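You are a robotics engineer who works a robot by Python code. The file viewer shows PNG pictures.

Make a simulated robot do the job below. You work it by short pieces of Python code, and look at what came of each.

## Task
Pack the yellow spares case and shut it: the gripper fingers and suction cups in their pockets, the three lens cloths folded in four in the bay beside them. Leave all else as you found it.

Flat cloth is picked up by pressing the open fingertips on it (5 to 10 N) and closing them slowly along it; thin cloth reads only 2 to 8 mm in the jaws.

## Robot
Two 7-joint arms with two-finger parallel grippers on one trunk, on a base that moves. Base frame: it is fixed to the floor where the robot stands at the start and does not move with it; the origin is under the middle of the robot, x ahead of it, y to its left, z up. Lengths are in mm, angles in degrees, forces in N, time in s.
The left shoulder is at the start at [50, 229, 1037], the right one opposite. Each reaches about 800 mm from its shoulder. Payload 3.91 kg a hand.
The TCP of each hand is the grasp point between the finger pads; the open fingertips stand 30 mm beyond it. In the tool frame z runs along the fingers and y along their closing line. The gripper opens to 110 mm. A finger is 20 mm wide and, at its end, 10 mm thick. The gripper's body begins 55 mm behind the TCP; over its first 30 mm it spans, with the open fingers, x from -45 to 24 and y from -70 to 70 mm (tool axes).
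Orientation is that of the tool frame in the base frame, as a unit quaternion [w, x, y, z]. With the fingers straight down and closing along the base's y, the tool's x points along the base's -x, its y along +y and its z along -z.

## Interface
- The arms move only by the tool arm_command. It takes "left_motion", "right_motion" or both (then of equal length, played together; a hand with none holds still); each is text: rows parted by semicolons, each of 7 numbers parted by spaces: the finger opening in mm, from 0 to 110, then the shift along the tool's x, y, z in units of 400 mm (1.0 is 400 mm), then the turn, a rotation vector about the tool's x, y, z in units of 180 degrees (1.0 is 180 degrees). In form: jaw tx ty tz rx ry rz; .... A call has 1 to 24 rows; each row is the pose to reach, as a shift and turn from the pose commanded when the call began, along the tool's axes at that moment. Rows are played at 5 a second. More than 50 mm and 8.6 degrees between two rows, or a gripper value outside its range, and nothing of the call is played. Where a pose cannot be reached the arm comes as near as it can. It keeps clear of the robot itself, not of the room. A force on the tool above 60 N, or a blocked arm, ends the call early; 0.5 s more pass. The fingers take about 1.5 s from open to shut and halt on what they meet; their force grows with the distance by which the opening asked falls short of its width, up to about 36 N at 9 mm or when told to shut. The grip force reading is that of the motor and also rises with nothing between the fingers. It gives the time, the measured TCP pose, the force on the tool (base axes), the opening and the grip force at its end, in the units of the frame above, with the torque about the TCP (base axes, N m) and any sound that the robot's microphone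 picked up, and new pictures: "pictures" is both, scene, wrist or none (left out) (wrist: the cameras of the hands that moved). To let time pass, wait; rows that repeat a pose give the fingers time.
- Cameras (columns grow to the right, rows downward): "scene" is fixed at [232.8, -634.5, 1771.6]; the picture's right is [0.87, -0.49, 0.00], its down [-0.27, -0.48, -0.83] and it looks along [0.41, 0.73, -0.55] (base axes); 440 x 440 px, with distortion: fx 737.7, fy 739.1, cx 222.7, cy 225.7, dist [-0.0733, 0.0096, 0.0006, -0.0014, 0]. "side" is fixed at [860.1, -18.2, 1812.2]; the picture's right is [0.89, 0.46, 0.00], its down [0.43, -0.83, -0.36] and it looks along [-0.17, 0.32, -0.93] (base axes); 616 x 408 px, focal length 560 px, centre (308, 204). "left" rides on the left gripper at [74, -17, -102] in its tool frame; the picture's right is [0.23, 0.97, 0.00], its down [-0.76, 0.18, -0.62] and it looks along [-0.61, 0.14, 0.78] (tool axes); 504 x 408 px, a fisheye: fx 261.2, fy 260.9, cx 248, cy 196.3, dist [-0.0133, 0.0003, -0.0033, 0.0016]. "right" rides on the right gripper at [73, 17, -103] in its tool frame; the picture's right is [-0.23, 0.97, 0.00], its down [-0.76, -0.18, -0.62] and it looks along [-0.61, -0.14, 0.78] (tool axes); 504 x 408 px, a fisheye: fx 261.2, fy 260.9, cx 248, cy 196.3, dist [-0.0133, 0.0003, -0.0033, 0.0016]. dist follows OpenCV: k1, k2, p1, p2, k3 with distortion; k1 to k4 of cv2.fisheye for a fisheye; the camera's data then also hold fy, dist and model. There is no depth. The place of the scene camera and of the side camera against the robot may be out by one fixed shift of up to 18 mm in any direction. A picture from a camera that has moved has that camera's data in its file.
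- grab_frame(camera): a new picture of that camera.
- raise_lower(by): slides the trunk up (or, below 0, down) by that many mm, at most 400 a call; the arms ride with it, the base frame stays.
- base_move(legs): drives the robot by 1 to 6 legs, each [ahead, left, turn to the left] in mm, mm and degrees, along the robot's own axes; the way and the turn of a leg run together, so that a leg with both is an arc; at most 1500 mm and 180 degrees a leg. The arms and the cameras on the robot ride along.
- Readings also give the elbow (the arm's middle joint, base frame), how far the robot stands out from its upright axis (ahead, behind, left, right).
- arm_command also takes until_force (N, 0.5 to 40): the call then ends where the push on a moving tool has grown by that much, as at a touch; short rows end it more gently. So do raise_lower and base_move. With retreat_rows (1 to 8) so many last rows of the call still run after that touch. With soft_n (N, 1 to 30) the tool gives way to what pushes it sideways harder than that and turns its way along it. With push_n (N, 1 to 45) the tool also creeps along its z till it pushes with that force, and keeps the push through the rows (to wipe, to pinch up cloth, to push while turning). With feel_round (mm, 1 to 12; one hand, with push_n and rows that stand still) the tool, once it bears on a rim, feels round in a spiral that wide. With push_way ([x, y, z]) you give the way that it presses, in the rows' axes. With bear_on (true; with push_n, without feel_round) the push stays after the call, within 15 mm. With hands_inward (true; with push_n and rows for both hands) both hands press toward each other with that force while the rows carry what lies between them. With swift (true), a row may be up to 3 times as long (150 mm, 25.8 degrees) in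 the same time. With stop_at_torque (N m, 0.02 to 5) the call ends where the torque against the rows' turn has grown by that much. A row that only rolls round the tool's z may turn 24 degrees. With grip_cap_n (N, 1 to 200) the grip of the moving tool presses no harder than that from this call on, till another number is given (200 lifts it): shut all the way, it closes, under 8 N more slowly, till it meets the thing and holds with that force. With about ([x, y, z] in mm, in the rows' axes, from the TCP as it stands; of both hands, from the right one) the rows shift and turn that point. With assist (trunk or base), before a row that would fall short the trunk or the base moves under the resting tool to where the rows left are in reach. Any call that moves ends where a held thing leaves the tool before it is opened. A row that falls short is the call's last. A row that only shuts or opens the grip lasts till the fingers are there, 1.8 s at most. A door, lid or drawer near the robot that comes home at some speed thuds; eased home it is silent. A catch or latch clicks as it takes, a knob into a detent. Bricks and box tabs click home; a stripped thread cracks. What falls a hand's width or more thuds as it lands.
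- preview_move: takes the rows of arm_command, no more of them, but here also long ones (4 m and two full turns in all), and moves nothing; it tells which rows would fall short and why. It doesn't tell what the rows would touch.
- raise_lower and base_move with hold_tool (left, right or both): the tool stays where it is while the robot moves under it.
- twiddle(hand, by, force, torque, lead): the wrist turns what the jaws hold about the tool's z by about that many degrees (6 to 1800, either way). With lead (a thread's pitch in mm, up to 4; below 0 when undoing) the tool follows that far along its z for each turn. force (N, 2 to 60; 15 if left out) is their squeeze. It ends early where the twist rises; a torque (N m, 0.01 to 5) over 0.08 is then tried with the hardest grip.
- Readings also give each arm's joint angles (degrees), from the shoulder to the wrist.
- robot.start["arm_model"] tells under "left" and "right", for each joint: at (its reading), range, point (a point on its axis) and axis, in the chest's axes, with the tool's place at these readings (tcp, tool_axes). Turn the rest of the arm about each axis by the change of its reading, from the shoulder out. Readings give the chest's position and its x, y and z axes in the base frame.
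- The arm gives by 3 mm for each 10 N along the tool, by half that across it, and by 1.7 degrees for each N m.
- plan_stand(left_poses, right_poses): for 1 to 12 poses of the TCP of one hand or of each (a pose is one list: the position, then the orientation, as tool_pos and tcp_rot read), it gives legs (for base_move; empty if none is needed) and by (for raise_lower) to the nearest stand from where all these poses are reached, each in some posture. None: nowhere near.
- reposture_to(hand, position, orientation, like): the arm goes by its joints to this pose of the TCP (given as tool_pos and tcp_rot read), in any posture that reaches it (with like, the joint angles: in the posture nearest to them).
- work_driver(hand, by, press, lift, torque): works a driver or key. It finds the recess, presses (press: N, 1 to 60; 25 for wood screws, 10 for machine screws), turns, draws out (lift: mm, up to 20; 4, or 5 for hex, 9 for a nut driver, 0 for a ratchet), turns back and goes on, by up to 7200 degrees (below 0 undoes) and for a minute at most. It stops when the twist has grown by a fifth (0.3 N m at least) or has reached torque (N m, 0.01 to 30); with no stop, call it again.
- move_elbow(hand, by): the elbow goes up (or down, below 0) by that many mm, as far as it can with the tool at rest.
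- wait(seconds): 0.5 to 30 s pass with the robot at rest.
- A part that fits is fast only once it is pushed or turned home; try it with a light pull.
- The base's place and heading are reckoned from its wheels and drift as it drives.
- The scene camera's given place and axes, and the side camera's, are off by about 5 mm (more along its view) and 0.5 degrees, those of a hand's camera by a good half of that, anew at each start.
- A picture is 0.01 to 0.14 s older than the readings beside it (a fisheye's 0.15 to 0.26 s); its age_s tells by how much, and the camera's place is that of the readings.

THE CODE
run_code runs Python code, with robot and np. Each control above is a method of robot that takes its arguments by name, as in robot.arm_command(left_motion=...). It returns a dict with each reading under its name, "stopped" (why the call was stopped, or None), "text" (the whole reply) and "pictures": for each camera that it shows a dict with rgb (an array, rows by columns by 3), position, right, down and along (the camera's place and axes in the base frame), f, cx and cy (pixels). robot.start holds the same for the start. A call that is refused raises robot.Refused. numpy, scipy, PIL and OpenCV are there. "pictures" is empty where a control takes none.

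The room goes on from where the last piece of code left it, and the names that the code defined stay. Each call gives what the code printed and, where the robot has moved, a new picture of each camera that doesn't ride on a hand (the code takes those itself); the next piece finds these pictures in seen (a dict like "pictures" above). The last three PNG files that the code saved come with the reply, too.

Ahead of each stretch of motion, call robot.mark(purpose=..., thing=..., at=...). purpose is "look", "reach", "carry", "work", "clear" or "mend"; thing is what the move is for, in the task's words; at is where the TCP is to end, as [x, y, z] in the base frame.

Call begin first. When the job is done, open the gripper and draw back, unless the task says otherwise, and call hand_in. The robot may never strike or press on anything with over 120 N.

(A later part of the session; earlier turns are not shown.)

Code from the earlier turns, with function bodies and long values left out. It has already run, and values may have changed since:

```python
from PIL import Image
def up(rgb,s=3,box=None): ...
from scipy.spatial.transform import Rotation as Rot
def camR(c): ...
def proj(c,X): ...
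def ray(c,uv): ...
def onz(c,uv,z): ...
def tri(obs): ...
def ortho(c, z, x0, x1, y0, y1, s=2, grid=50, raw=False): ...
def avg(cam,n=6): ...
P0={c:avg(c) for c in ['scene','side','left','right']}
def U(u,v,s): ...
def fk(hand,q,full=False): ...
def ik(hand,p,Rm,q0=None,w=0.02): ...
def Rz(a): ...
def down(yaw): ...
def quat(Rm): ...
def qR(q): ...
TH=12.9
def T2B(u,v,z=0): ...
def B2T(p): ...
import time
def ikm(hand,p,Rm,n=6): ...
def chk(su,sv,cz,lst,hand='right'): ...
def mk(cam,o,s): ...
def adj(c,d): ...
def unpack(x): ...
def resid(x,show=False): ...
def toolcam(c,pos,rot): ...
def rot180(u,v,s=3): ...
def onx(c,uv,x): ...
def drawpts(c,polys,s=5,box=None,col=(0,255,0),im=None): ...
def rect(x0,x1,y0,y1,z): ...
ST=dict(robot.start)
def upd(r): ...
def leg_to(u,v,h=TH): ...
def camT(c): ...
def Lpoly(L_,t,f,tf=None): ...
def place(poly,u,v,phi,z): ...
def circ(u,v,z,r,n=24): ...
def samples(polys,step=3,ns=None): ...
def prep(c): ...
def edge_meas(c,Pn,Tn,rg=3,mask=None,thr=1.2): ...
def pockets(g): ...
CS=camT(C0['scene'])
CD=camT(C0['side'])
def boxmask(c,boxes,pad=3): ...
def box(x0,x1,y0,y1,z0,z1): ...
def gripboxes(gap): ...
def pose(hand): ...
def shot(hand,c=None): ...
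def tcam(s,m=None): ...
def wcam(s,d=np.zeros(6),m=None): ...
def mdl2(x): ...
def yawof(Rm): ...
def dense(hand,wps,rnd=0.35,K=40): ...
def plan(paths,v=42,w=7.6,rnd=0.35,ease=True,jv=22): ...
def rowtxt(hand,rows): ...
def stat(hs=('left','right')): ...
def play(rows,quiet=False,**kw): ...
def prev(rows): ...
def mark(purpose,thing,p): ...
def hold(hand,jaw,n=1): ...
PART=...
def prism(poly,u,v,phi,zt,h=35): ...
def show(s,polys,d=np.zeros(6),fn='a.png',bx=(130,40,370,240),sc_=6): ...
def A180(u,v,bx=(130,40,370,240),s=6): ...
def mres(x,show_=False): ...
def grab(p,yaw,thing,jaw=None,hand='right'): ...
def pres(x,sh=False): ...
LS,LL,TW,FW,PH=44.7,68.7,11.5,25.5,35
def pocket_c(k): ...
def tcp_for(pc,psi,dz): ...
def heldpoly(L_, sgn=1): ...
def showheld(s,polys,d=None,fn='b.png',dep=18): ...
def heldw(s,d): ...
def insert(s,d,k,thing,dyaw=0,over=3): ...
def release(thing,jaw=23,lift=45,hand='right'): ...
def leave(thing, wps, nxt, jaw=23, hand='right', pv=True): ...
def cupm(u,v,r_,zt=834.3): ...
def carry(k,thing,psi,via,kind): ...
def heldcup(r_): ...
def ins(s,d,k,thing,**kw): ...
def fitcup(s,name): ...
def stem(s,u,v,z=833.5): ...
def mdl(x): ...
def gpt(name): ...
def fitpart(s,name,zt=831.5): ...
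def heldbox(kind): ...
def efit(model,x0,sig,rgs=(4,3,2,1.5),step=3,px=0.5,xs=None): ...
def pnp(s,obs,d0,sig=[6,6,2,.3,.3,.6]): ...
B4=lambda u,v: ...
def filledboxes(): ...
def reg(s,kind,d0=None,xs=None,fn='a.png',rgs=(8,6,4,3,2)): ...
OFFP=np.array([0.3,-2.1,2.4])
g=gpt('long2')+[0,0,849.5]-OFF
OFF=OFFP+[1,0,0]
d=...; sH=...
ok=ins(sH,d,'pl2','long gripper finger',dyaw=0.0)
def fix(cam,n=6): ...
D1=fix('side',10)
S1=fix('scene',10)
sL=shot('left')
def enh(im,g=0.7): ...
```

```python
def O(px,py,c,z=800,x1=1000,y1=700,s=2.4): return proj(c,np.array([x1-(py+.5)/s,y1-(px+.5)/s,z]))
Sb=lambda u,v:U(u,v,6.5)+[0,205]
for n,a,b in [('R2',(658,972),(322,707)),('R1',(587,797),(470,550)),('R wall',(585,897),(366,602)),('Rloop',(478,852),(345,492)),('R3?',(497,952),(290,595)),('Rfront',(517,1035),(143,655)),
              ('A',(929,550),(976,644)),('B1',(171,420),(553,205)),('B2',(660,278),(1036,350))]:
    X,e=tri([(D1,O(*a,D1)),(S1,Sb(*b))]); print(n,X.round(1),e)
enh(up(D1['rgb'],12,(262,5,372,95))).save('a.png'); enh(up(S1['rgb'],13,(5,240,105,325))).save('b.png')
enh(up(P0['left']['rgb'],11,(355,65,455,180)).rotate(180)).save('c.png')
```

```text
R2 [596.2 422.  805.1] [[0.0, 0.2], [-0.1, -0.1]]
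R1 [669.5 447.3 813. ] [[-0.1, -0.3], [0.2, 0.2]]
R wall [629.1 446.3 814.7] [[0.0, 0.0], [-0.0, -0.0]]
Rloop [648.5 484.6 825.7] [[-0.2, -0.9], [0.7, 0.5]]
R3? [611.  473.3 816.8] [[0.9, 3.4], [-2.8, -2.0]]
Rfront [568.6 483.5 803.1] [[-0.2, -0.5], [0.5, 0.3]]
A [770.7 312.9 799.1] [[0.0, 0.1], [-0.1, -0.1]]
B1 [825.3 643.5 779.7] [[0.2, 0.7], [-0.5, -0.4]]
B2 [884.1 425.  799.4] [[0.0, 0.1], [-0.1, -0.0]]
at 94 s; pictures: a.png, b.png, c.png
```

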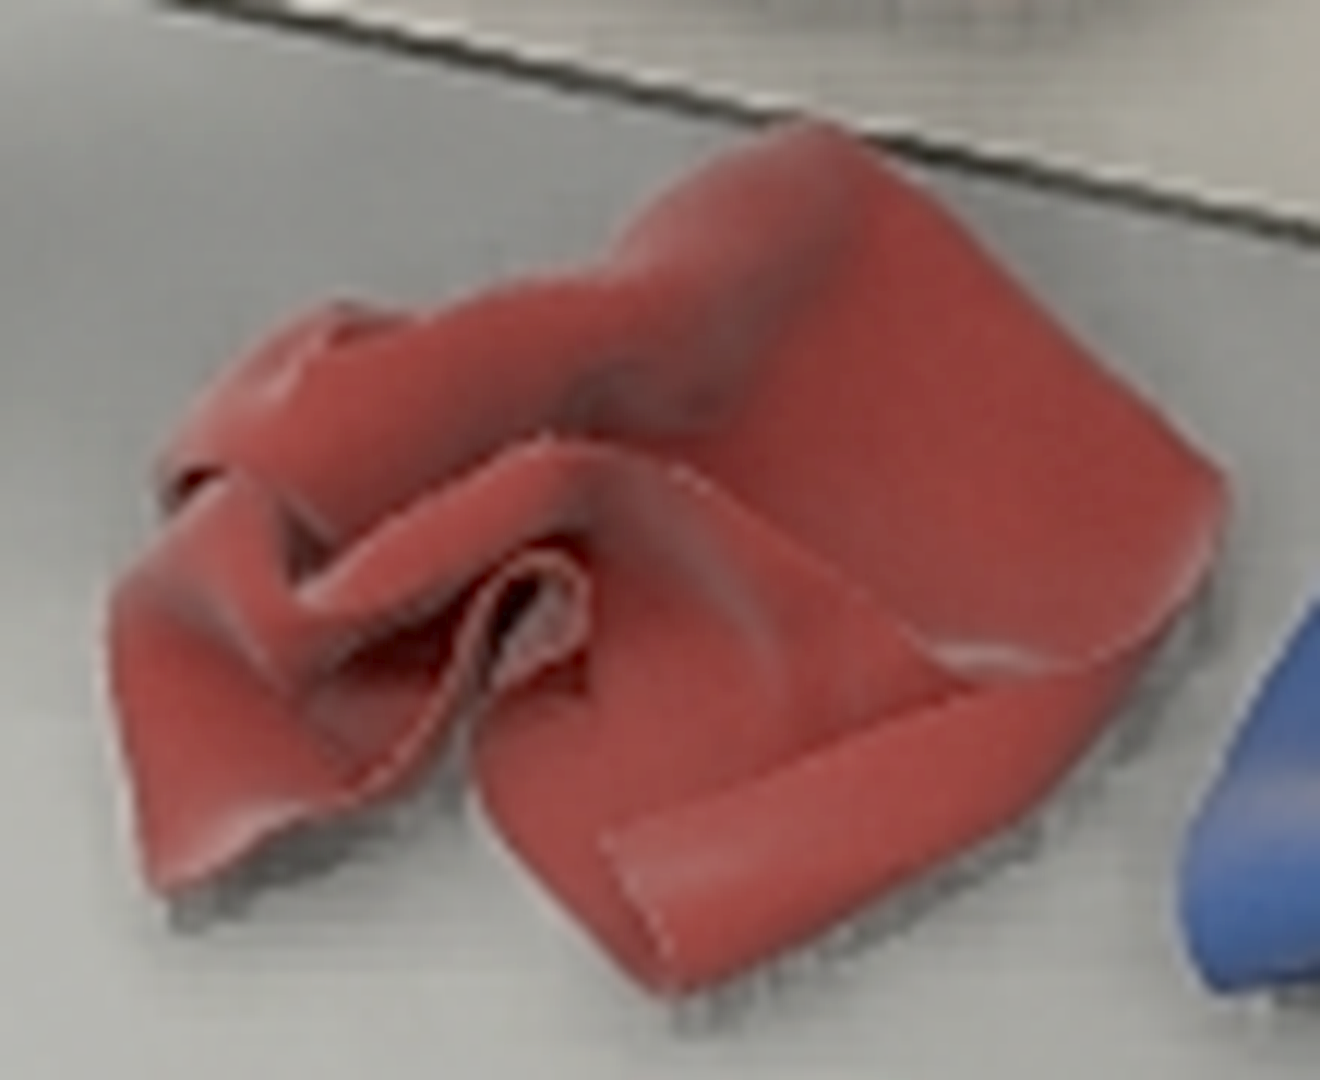

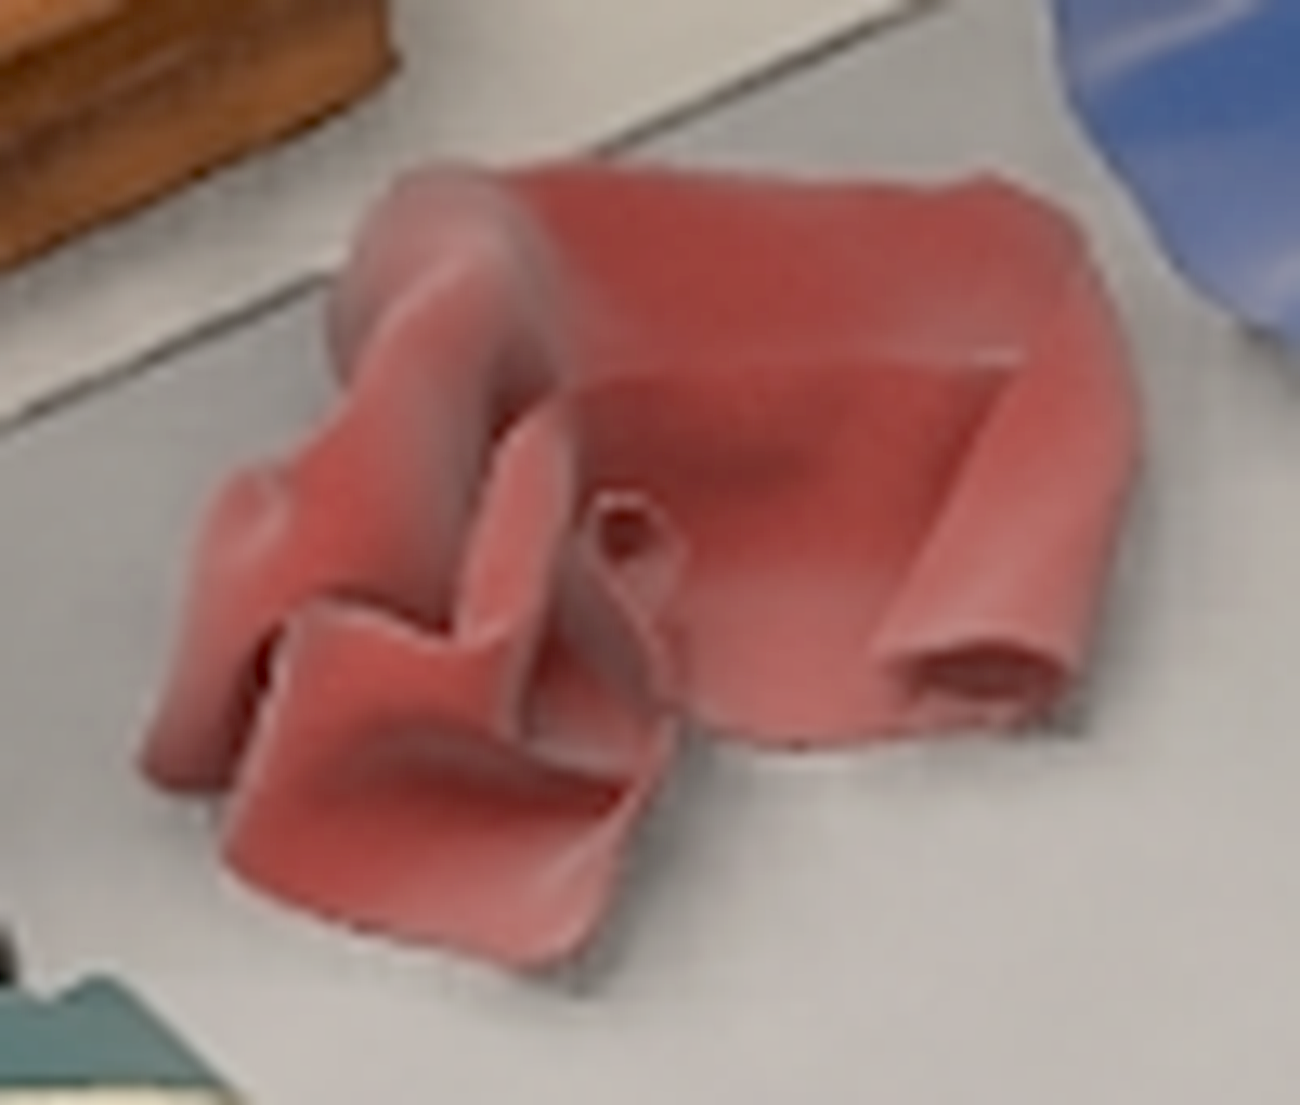

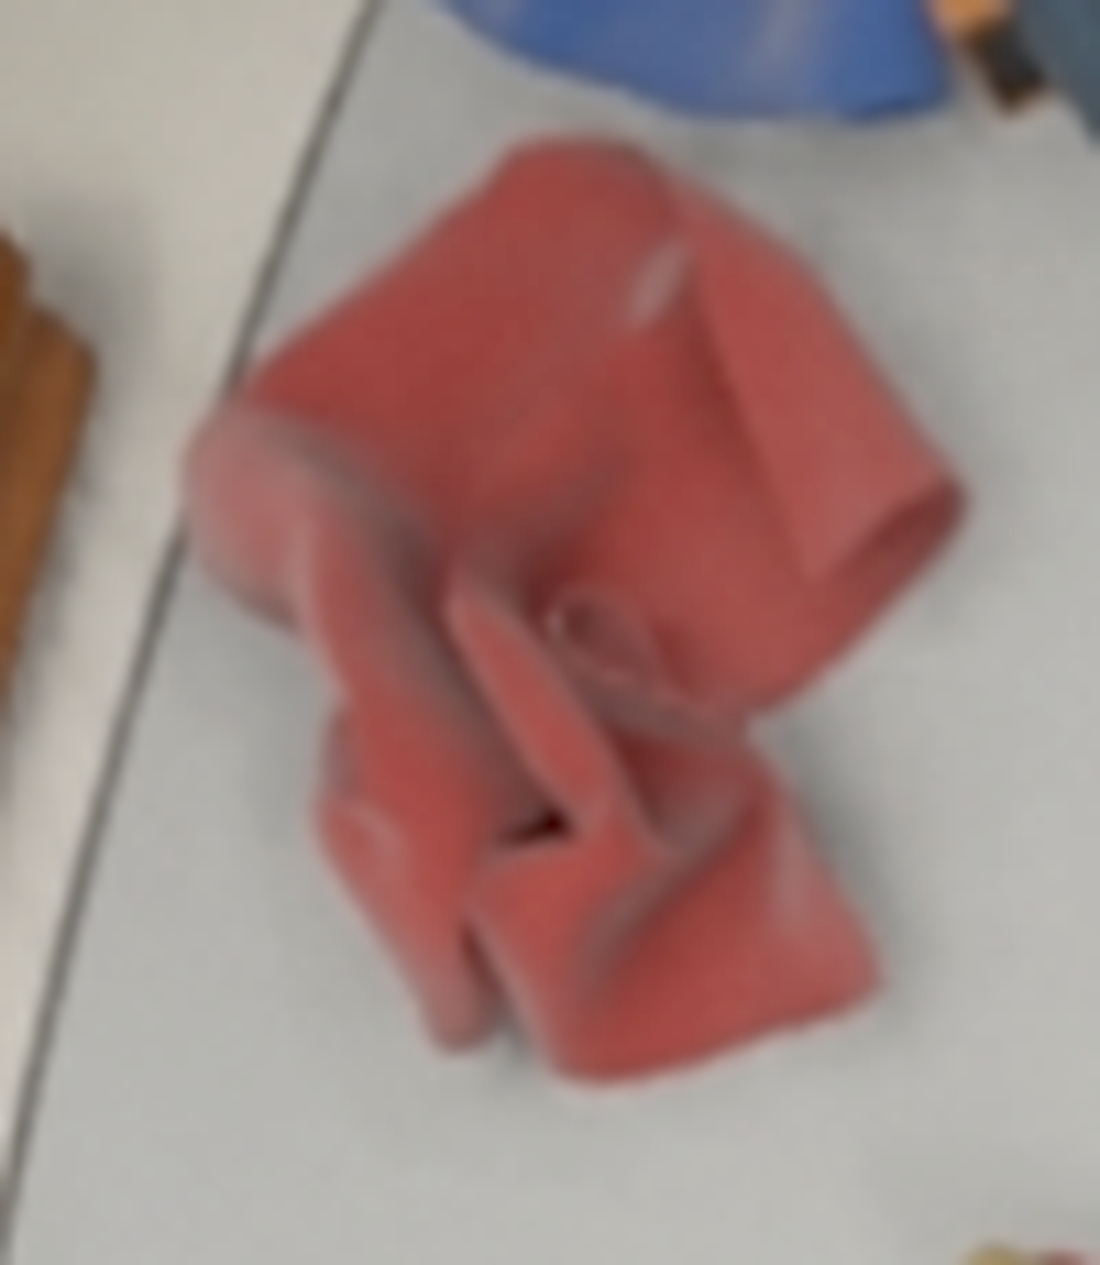

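```python
OFF=np.array([-3.5,-4.5,2.])
def dirv(a): return np.array([np.cos(np.radians(a)),np.sin(np.radians(a)),0])
gR=np.array([596.2,422,0])+16*dirv(36)+6*dirv(126)
h=gR+[0,0,885]-OFF
s=leave('long gripper finger',[([760,-60,965],-105,30),([640,330,950],-135,36),(h,-144,36)],'red lens cloth',jaw=21)
def wc(s,off=None): return wcam(s,np.r_[OFF if off is None else off,0,0,0])
def fingers(p,Rm,gap):
    return [rect(-10,10,gap/2,gap/2+10,30)@Rm.T+p,rect(-10,10,-gap/2,-gap/2-10,30)@Rm.T+p]
def view(s,polys=(),fn='a.png',bx=(70,0,430,260),k=4,off=None,g=0.7):
    c=wc(s,off); im=enh(up(c['rgb'],k,bx),g); drawpts(c,polys,k,bx,im=im).rotate(180).save(fn)
view(s,fingers(gR+[0,0,829],down(-144),36)+[[[596.2,422,805]],[[629.1,446.3,814.7]],[[669.5,447.3,813]]])
```

```text
>> ["right joints allow a turn about the tool's z of: [270.0, -70.0]"]
preview 20 rows: every row is in reach
  >> ["right joints allow a turn about the tool's z of: [130.0, -230.0]"]
right [609.9 441.  884.2] yaw -144.2 tilt 0.4 F [ 0.1 -0.  -0.1] gap 34.8 grip 0.1 q [114, -10, -104, 92, -65, 72, 59] elb [ 619.  151. 1156.]
at 99 s; pictures: scene, side, a.png
```

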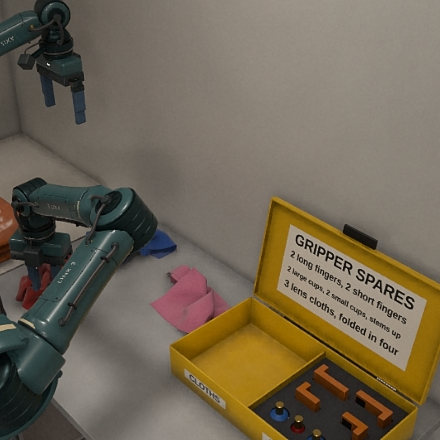

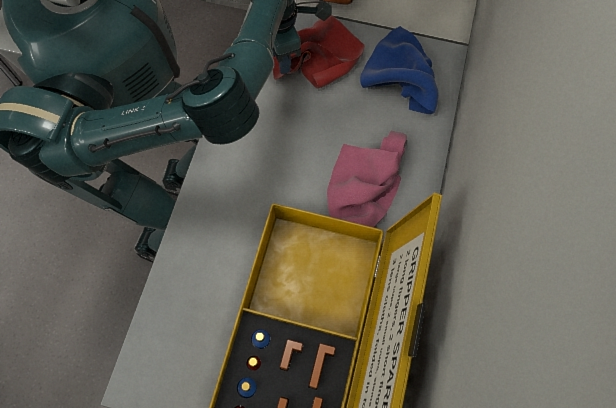

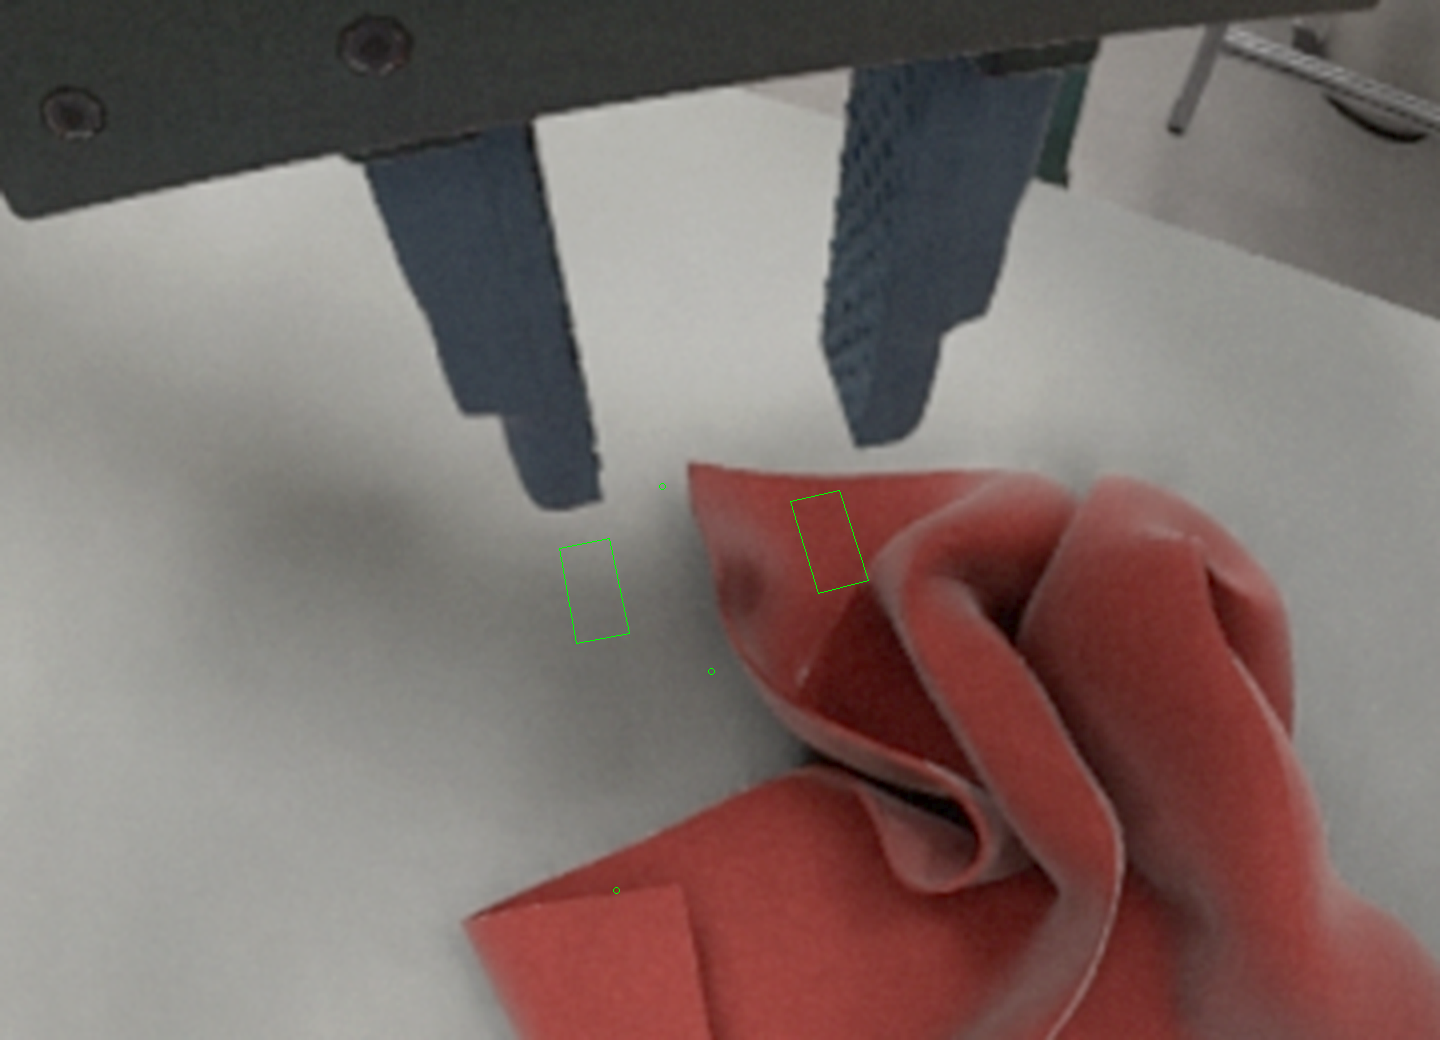

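```python
sA=s
q=onz(wc(s),B4(690,464),804); print(q, tri([(wc(s),B4(690,464)),(D1,O(658,972,D1))]), tri([(wc(s),B4(682,885)),(D1,O(587,797,D1))]))
def pinch(hand,p,Rm,thing,gap,zt=833,push=6,n=6,pre=None):
    # p: told xy of the pinch
    Rm=down(Rm) if np.isscalar(Rm) else Rm
    tip=np.array([p[0],p[1],zt-30]); t=tip-30*Rm[:,2]
    mark('reach',thing,t)
    play(plan({hand:(pre or [])+[(t,Rm,gap)]},v=25),quiet=True)
    p1,R1=pose(hand); mark('work',thing,p1-[0,0,5])
    js=[gap]*3+list(np.linspace(gap,0,n+1)[1:])+[0]
    r=play({hand:[(p1,R1,j) for j in js]},push_n=push); time.sleep(.3); return shot(hand)
gR=q+15*dirv(36)+4*dirv(126)
s=pinch('right',gR-OFF,-144,'red lens cloth',34,zt=831)
view(s)
```

```text
[589.34222337 424.83323135 804.        ] (array([592.75331669, 424.40825638, 804.25219063]), [[2.3, -3.2], [-1.2, -0.9]]) (array([665.62343078, 455.8442977 , 798.72658327]), [[0.7, -2.5], [-0.9, -0.1]])
  >> ["right joints allow a turn about the tool's z of: [120.0, -230.0]"]
  >> ["right joints allow a turn about the tool's z of: [120.0, -230.0]"]
right [603.  441.5 830.3] yaw -143.9 tilt 0.1 F [-0.2 -1.   7.1] gap 1.9 grip 36.2 q [110, -12, -109, 93, -70, 67, 62] elb [ 624.  164. 1132.]
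at 103 s; pictures: scene, side, a.png
```

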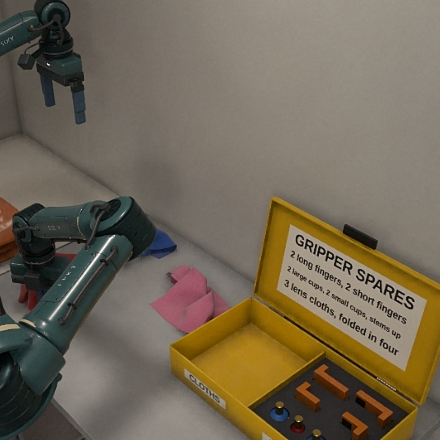

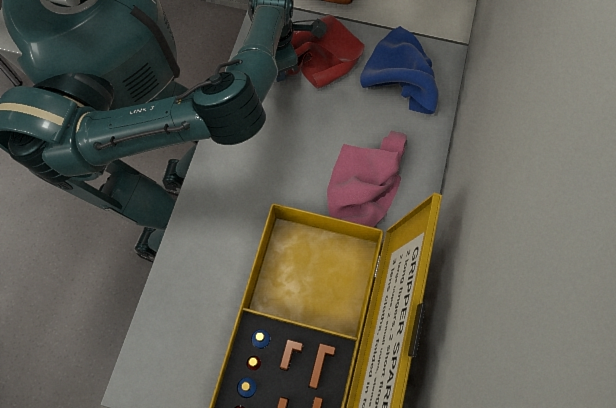

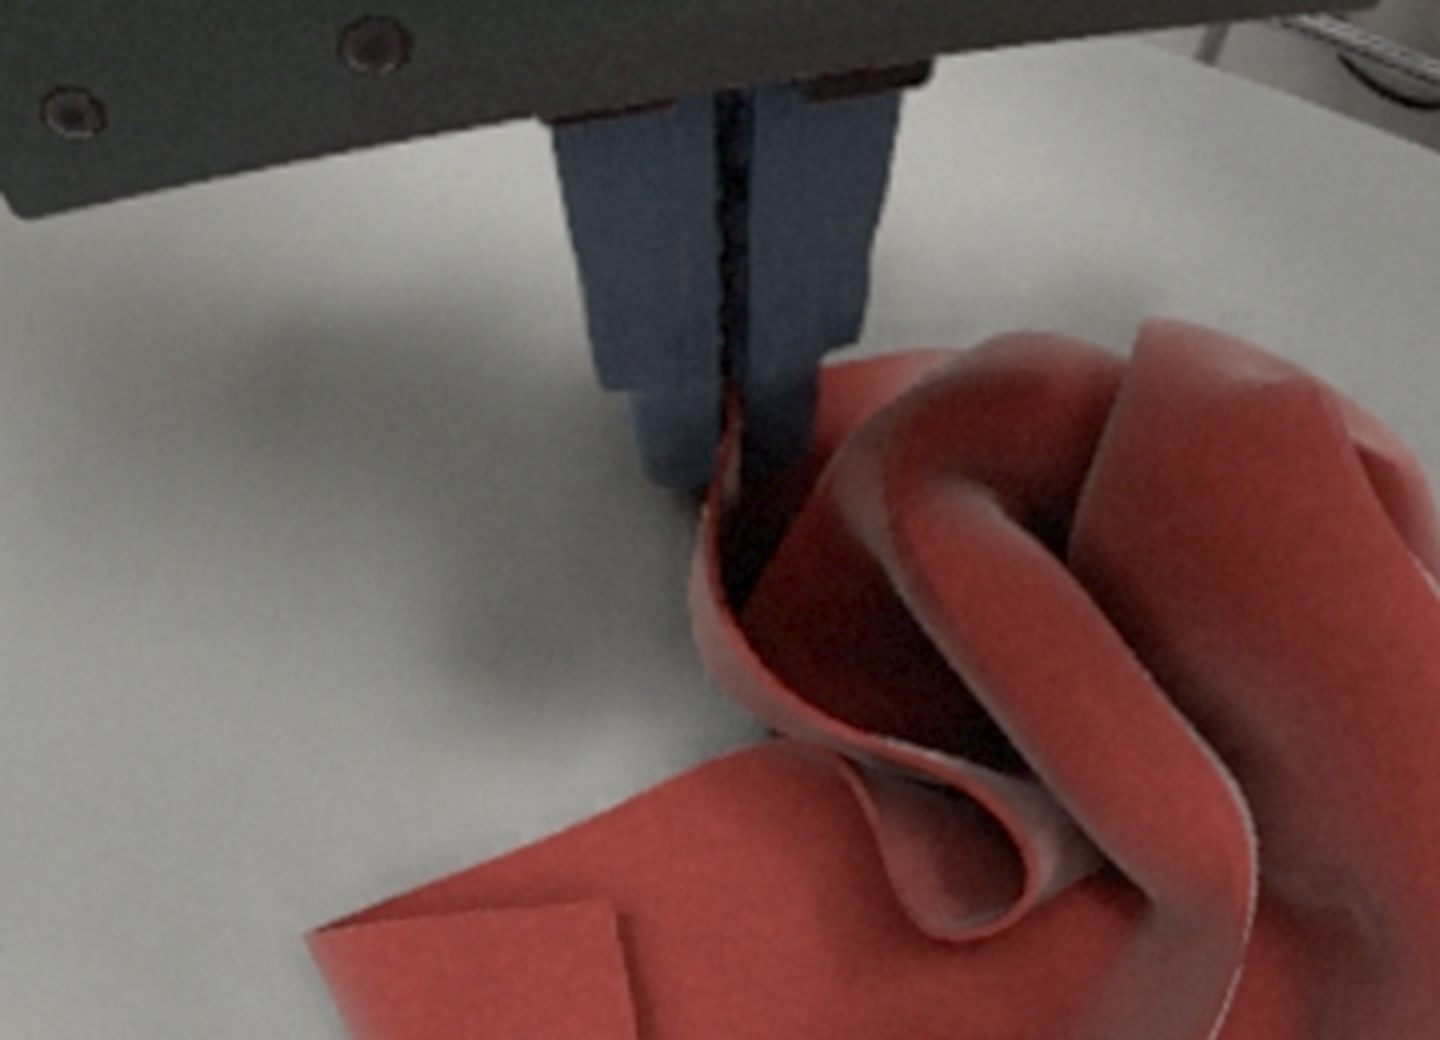

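```python
def Rt(psi,t=0,r=0): return down(psi)@Rot.from_euler('y',t,degrees=True).as_matrix()@Rot.from_euler('x',r,degrees=True).as_matrix()
def chest(): return B2T(ST['chest position'])
def sim(hand,rows,dz=0,q=None,every=3):
    q=np.array(ST[hand+'_joint angles'] if q is None else q,float); Rc=Rz(-TH)@np.array(ST['chest axes']).T; c=chest()+[0,0,dz]
    for i,(p,Rm,j) in enumerate(rows):
        q,e=ik(hand,Rc.T@(p-c),Rc.T@Rm,q,w=0.05)
        if i%every==0 or i==len(rows)-1 or e>2: print('  ',p.round(),round(e),q.round().astype(int).tolist(),'elb',(Rc@fk(hand,q,True)[2][3]+c).round())
    return q
for dz in (0,120):
    print('dz',dz)
    rows=plan({'right':[([620,420,1000],-130),([640,300,1235],-90)],'left':[([740,600,1120],Rt(45,35)),([650,540,1020],Rt(90,75))]})
    sim('right',rows['right'],dz,every=6); q=sim('left',rows['left'],dz,every=6)
    sim('left',[(np.array([650,400,950.]),Rt(90,85),0),(np.array([650,340,930.]),Rt(90,85),0),(np.array([650,420,1050.]),Rt(90,45),0),(np.array([650,480,1150.]),Rt(90,0),0),(np.array([550,480,830.]),Rt(90,0),0)],dz,q,1)
```

```text
dz 0
   [604. 440. 841.] 0 [111, -12, -108, 93, -70, 68, 61] elb [ 624.  160. 1137.]
   [617. 421. 973.] 0 [120, -4, -95, 90, -60, 83, 44] elb [ 609.  122. 1188.]
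   [ 631.  351. 1135.] 0 [128, 5, -81, 81, -53, 106, 11] elb [ 585.   70. 1230.]
   [ 640.  300. 1235.] 0 [146, 7, -96, 64, -38, 113, -25] elb [ 517.   60. 1293.]
   [ 798.  616. 1152.] 0 [138, 32, -123, 54, -54, 111, -160] elb [ 532.  684. 1232.]
   [ 766.  607. 1135.] 4 [142, 28, -145, 55, -27, 113, -142] elb [ 524.  673. 1247.]
   [ 758.  605. 1130.] 6 [142, 30, -145, 57, -24, 113, -135] elb [ 521.  682. 1244.]
   [ 750.  602. 1124.] 6 [142, 32, -145, 59, -21, 113, -128] elb [ 518.  692. 1240.]
   [ 741.  598. 1117.] 4 [142, 34, -145, 62, -17, 113, -121] elb [ 515.  701. 1234.]
   [ 688.  566. 1063.] 0 [147, 60, -145, 92, -7, 87, -96] elb [ 445.  798. 1168.]
   [ 650.  540. 1020.] 0 [148, 85, -145, 115, -12, 64, -81] elb [ 375.  844. 1062.]
   [650. 400. 950.] 0 [109, 66, -127, 124, 16, 36, -118] elb [ 478.  812. 1073.]
   [650. 340. 930.] 0 [97, 56, -117, 124, 23, 26, -127] elb [ 528.  783. 1052.]
   [ 650.  420. 1050.] 0 [160, 47, -145, 119, -11, 50, -64] elb [ 432.  755. 1238.]
   [ 650.  480. 1150.] 0 [168, 27, -138, 96, -28, 92, -50] elb [ 414.  664. 1311.]
   [550. 480. 830.] 13 [138, 32, -145, 142, -76, 47, -7] elb [ 533.  692. 1224.]
dz 120
   [604. 440. 841.] 0 [98, -17, -121, 88, -80, 58, 63] elb [ 631.  186. 1189.]
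   [617. 421. 973.] 0 [111, -7, -107, 95, -70, 70, 48] elb [ 628.  137. 1260.]
   [ 631.  351. 1135.] 0 [121, 9, -91, 97, -59, 90, 16] elb [ 607.   52. 1316.]
   [ 640.  300. 1235.] 0 [126, 15, -82, 90, -54, 105, -7] elb [ 587.   17. 1337.]
   [ 798.  616. 1152.] 0 [133, 41, -126, 76, -57, 95, -152] elb [ 526.  729. 1315.]
   [ 750.  602. 1124.] 0 [129, 44, -131, 73, -36, 102, -122] elb [ 530.  742. 1292.]
   [ 688.  566. 1063.] 0 [126, 67, -135, 97, -18, 78, -102] elb [ 457.  816. 1224.]
   [ 650.  540. 1020.] 0 [120, 83, -139, 112, -10, 58, -104] elb [ 393.  842. 1170.]
   [650. 400. 950.] 0 [83, 61, -120, 114, 16, 39, -136] elb [ 505.  798. 1128.]
   [650. 340. 930.] 0 [75, 51, -114, 112, 21, 31, -142] elb [ 540.  766. 1096.]
   [ 650.  420. 1050.] 0 [141, 51, -145, 126, -26, 34, -66] elb [ 480.  771. 1305.]
   [ 650.  480. 1150.] 0 [164, 28, -145, 115, -34, 71, -46] elb [ 433.  672. 1421.]
   [550. 480. 830.] 0 [105, 36, -143, 138, -117, 52, 15] elb [ 593.  709. 1210.]
at 103 s; pictures: none, as the robot has not moved
```

```python
p,_=pose('right'); mark('work','red lens cloth',p+[0,0,120])
r=upd(robot.raise_lower(by=120)); print(r['stopped']); stat()
rows=plan({'right':[([625,400,1110],-115),([645,300,1235],-90)],'left':[([735,610,1160],Rt(45,30),85),([655,570,1040],Rt(90,72),60)]},v=30)
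r=prev(rows)
if 'every row' in r['text']:
    mark('work','red lens cloth',[645,300,1235]); play(rows); time.sleep(1.5)
    D=fix('side'); Sx=fix('scene'); sL=shot('left'); sR=shot('right')
    enh(up(sL['tc']['rgb'][::-1,::-1],2.6)).save('a.png'); enh(up(sR['tc']['rgb'][::-1,::-1],2)).save('b.png')
```

```text
None
left [ 802.3  617.5 1273.2] yaw -0.3 tilt 0.3 F [ 0.   0.2 -0.1] gap 109.9 grip 0.0 q [138, 32, -123, 55, -55, 109, -163] elb [ 530.  686. 1353.]
right [602.7 441.3 946.8] yaw -143.7 tilt 0.2 F [-0.2 -0.2 -0.3] gap 1.9 grip 36.2 q [110, -13, -110, 93, -70, 66, 62] elb [ 625.  165. 1251.]
preview 17 rows: every row is in reach
  >> ["left joints allow a turn about the tool's z of: [70.0, -270.0]", "right joints allow a turn about the tool's z of: [220.0, -170.0]"]
right [ 643.8  299.5 1235.8] yaw -90.1 tilt 0.2 F [ 0.   0.  -0.6] gap 1.9 grip 35.6 q [127, 15, -85, 90, -53, 103, -9] elb [ 582.   17. 1344.]
left [ 655.1  570.5 1040.9] yaw 90.9 tilt 72.2 F [-0.8  1.2  1.4] gap 61.7 grip 0.1 q [116, 87, -127, 110, -17, 65, -95] elb [ 375.  844. 1161.]
at 111 s; pictures: scene, side, a.png, b.png
```

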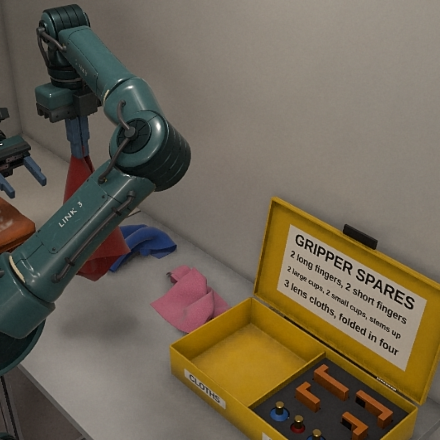

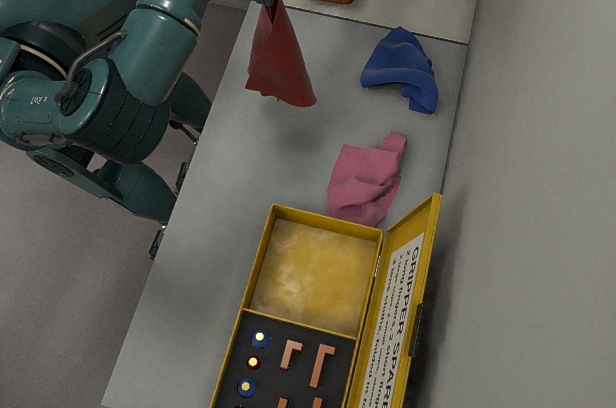

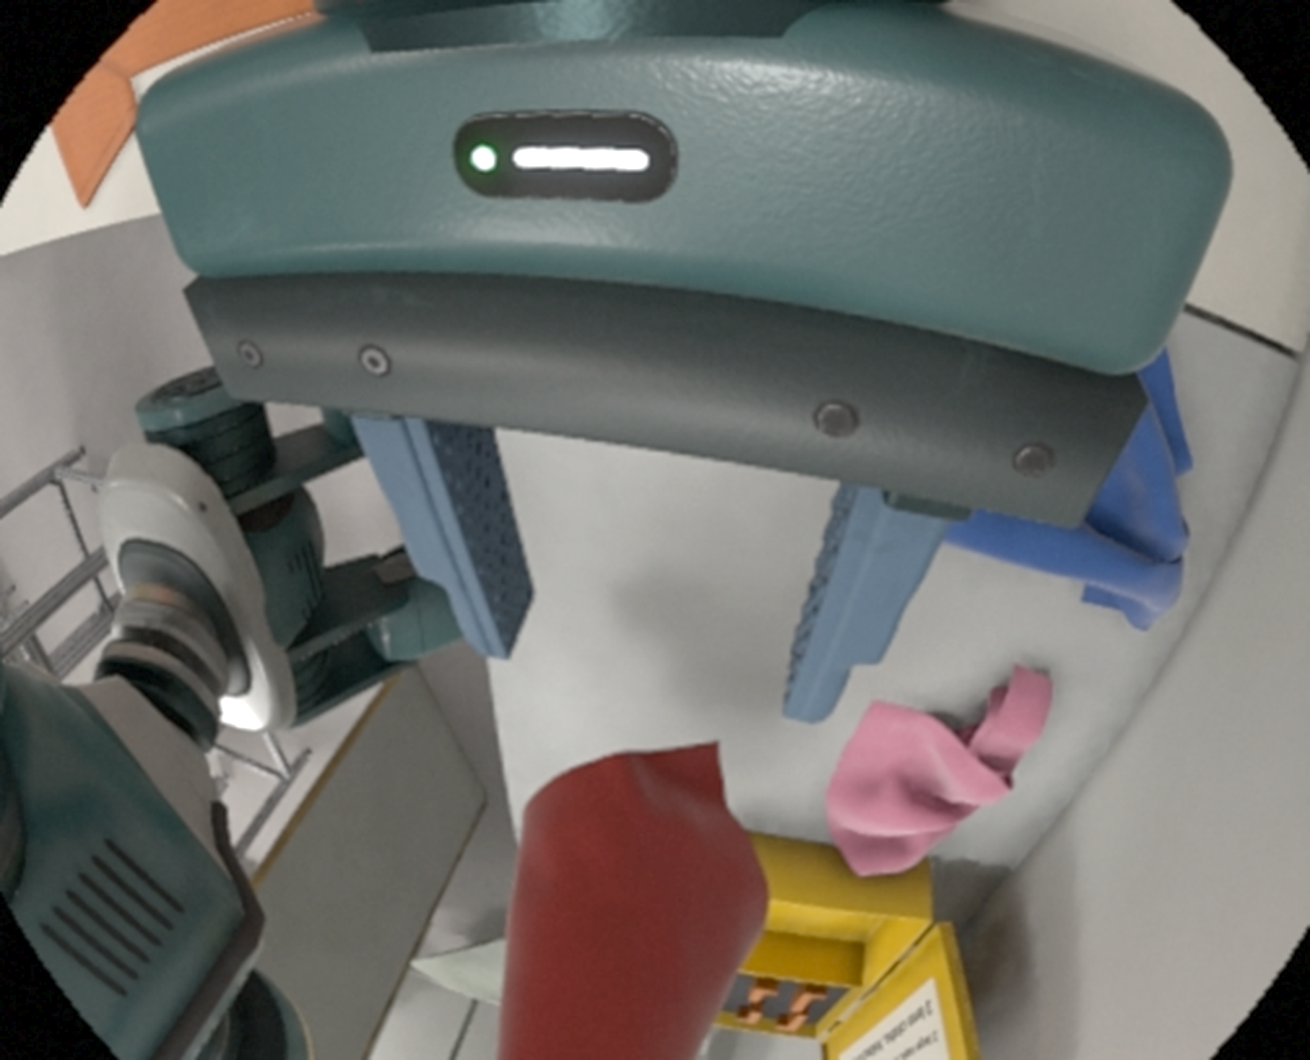

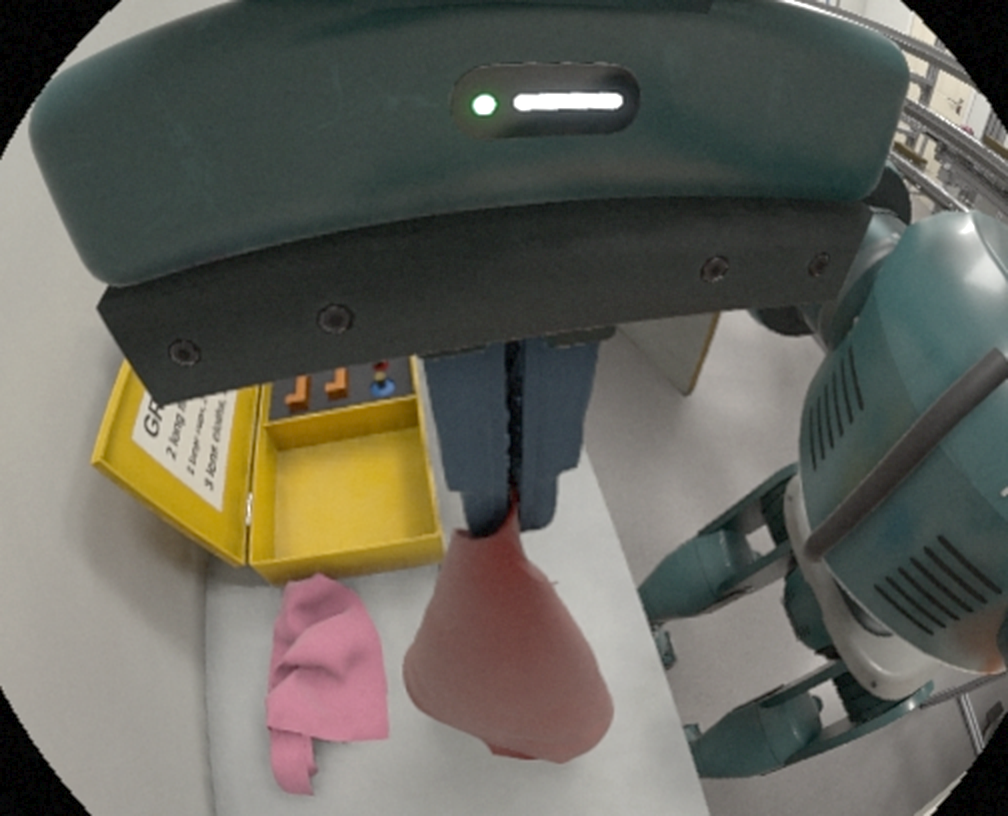

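```python
enh(up(D['rgb'],10,(225,0,335,120)),0.6).save('a.png'); enh(up(Sx['rgb'],7,(40,130,160,300)),0.6).save('b.png')
enh(up(sL['tc']['rgb'],6,(170,0,350,160)),0.6).save('c.png')
```

```text
at 111 s; pictures: a.png, b.png, c.png
```

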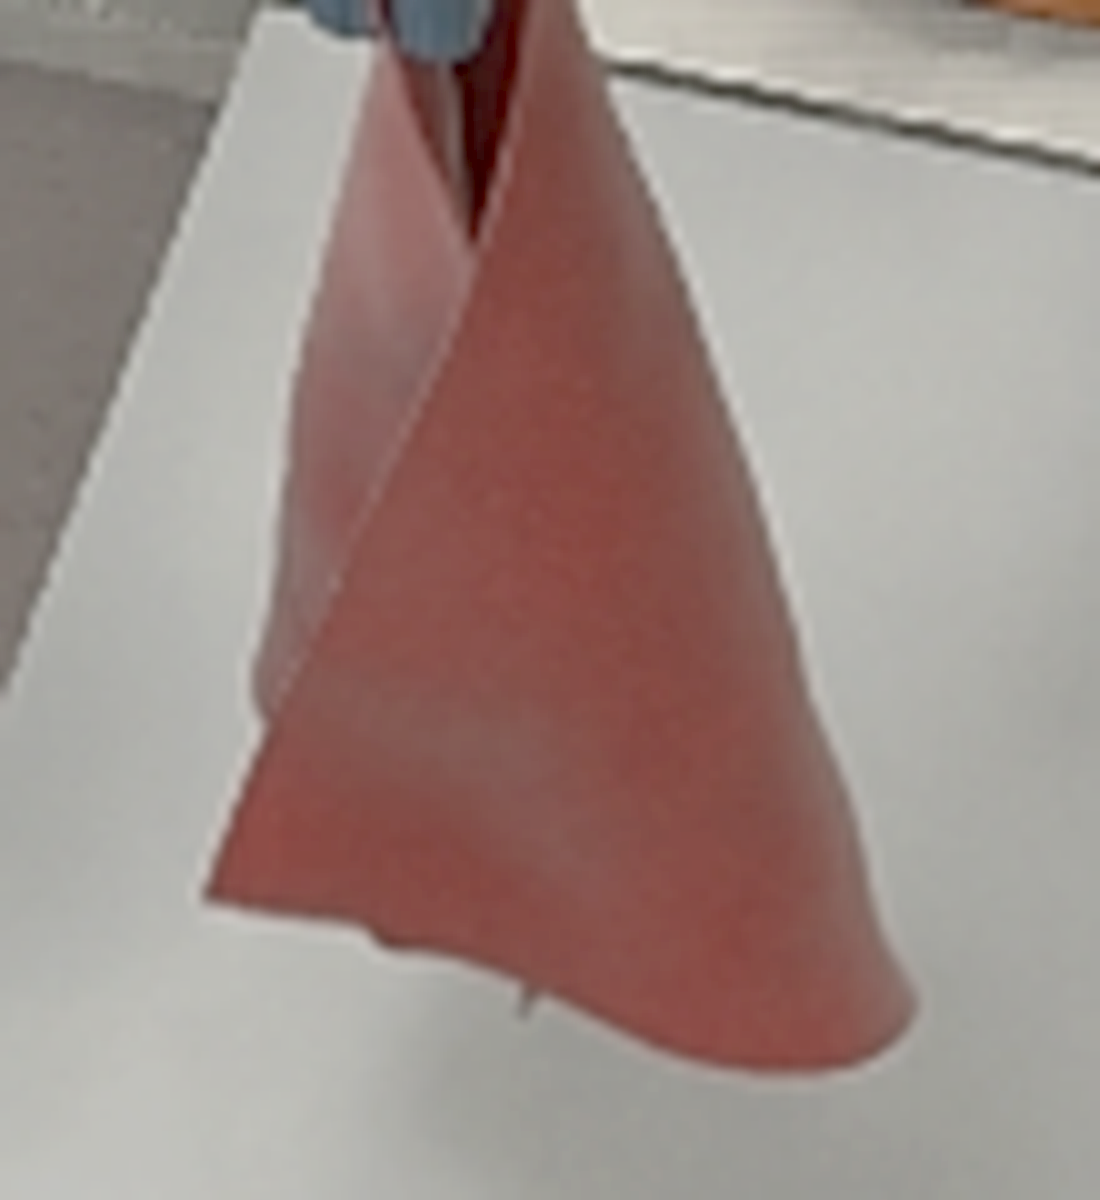

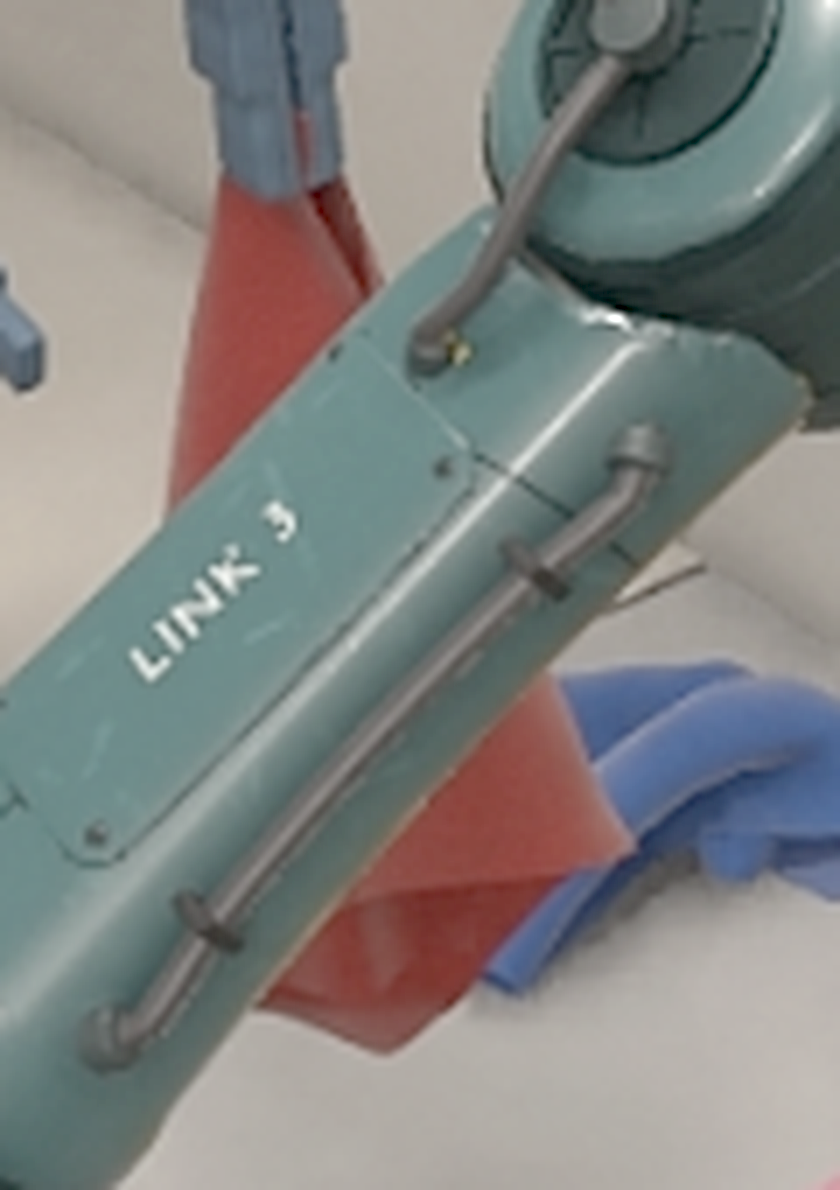

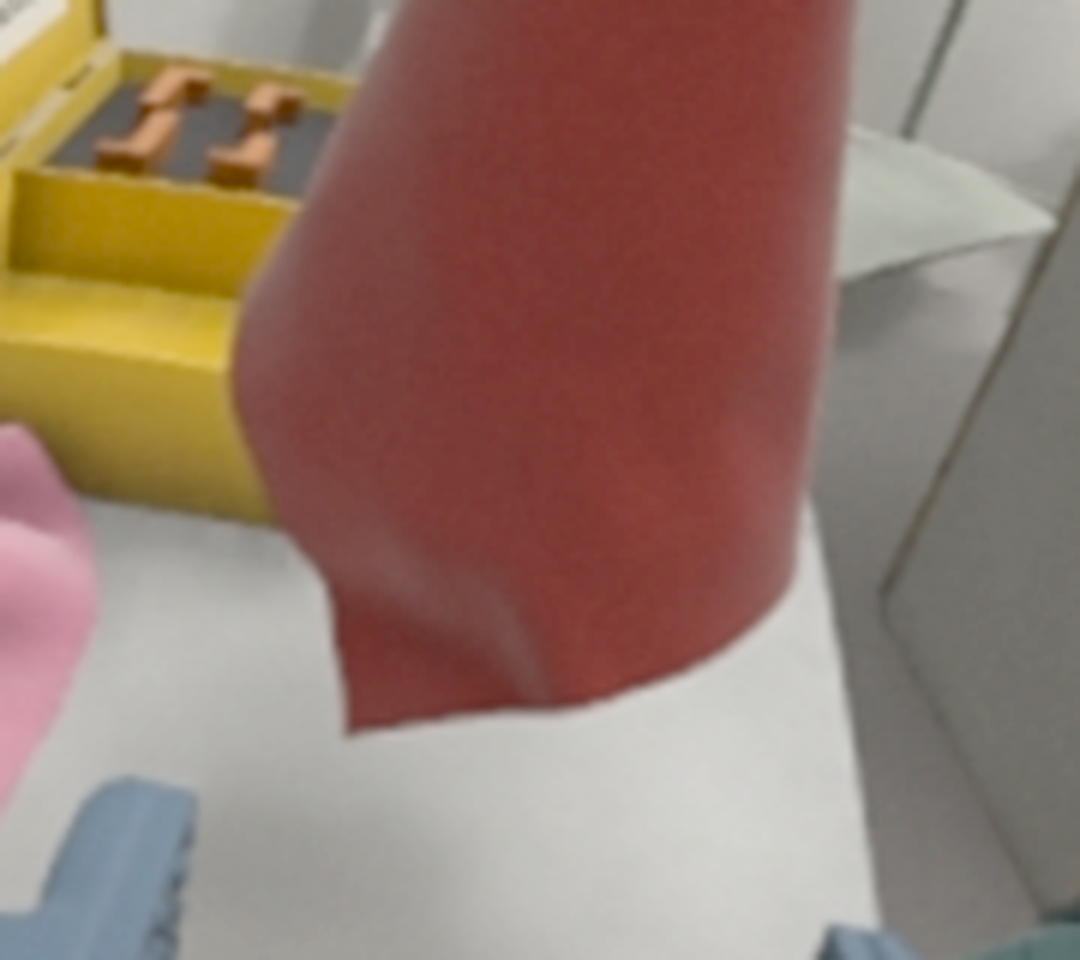

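```python
OFFLH=np.array([-3.,-3,0])
cR=wc(sR,[-3,-3,0]); cL=wc(sL,OFFLH)
print('side corner',tri([(D,U(203,897,10)+[225,0]),(cR,rot180(559,583,2))]))
print('low corner',tri([(cL,U(347,737,6)+[170,0]),(Sx,U(385,1053,7)+[40,130])]))
print('far fold',tri([(cL,U(234,360,6)+[170,0]),(Sx,U(636,848,7)+[40,130]),(D,U(915,1010,10)+[225,0])]))
enh(up(sR['tc']['rgb'],9,(180,10,320,170)),0.6).rotate(180).save('a.png')
for z in (900,930,960): print(z,onz(D,U(203,897,10)+[225,0],z).round(),onz(D,U(520,1015,10)+[225,0],z).round())
```

```text
side corner (array([ 600.81958908,  257.82372744, 1017.55367982]), [[-1.1, -0.2], [1.3, -0.6]])
low corner (array([668.12100183, 349.7821713 , 892.66607069]), [[-0.9, -0.7], [-0.8, 0.4]])
far fold (array([717.29603847, 296.75702022, 964.0349183 ]), [[-2.2, -2.6], [-3.2, 1.7], [1.1, 1.1]])
900 [569. 327. 900.] [634. 317. 900.]
930 [578. 309. 930.] [641. 300. 930.]
960 [586. 292. 960.] [647. 282. 960.]
at 111 s; pictures: a.png
```

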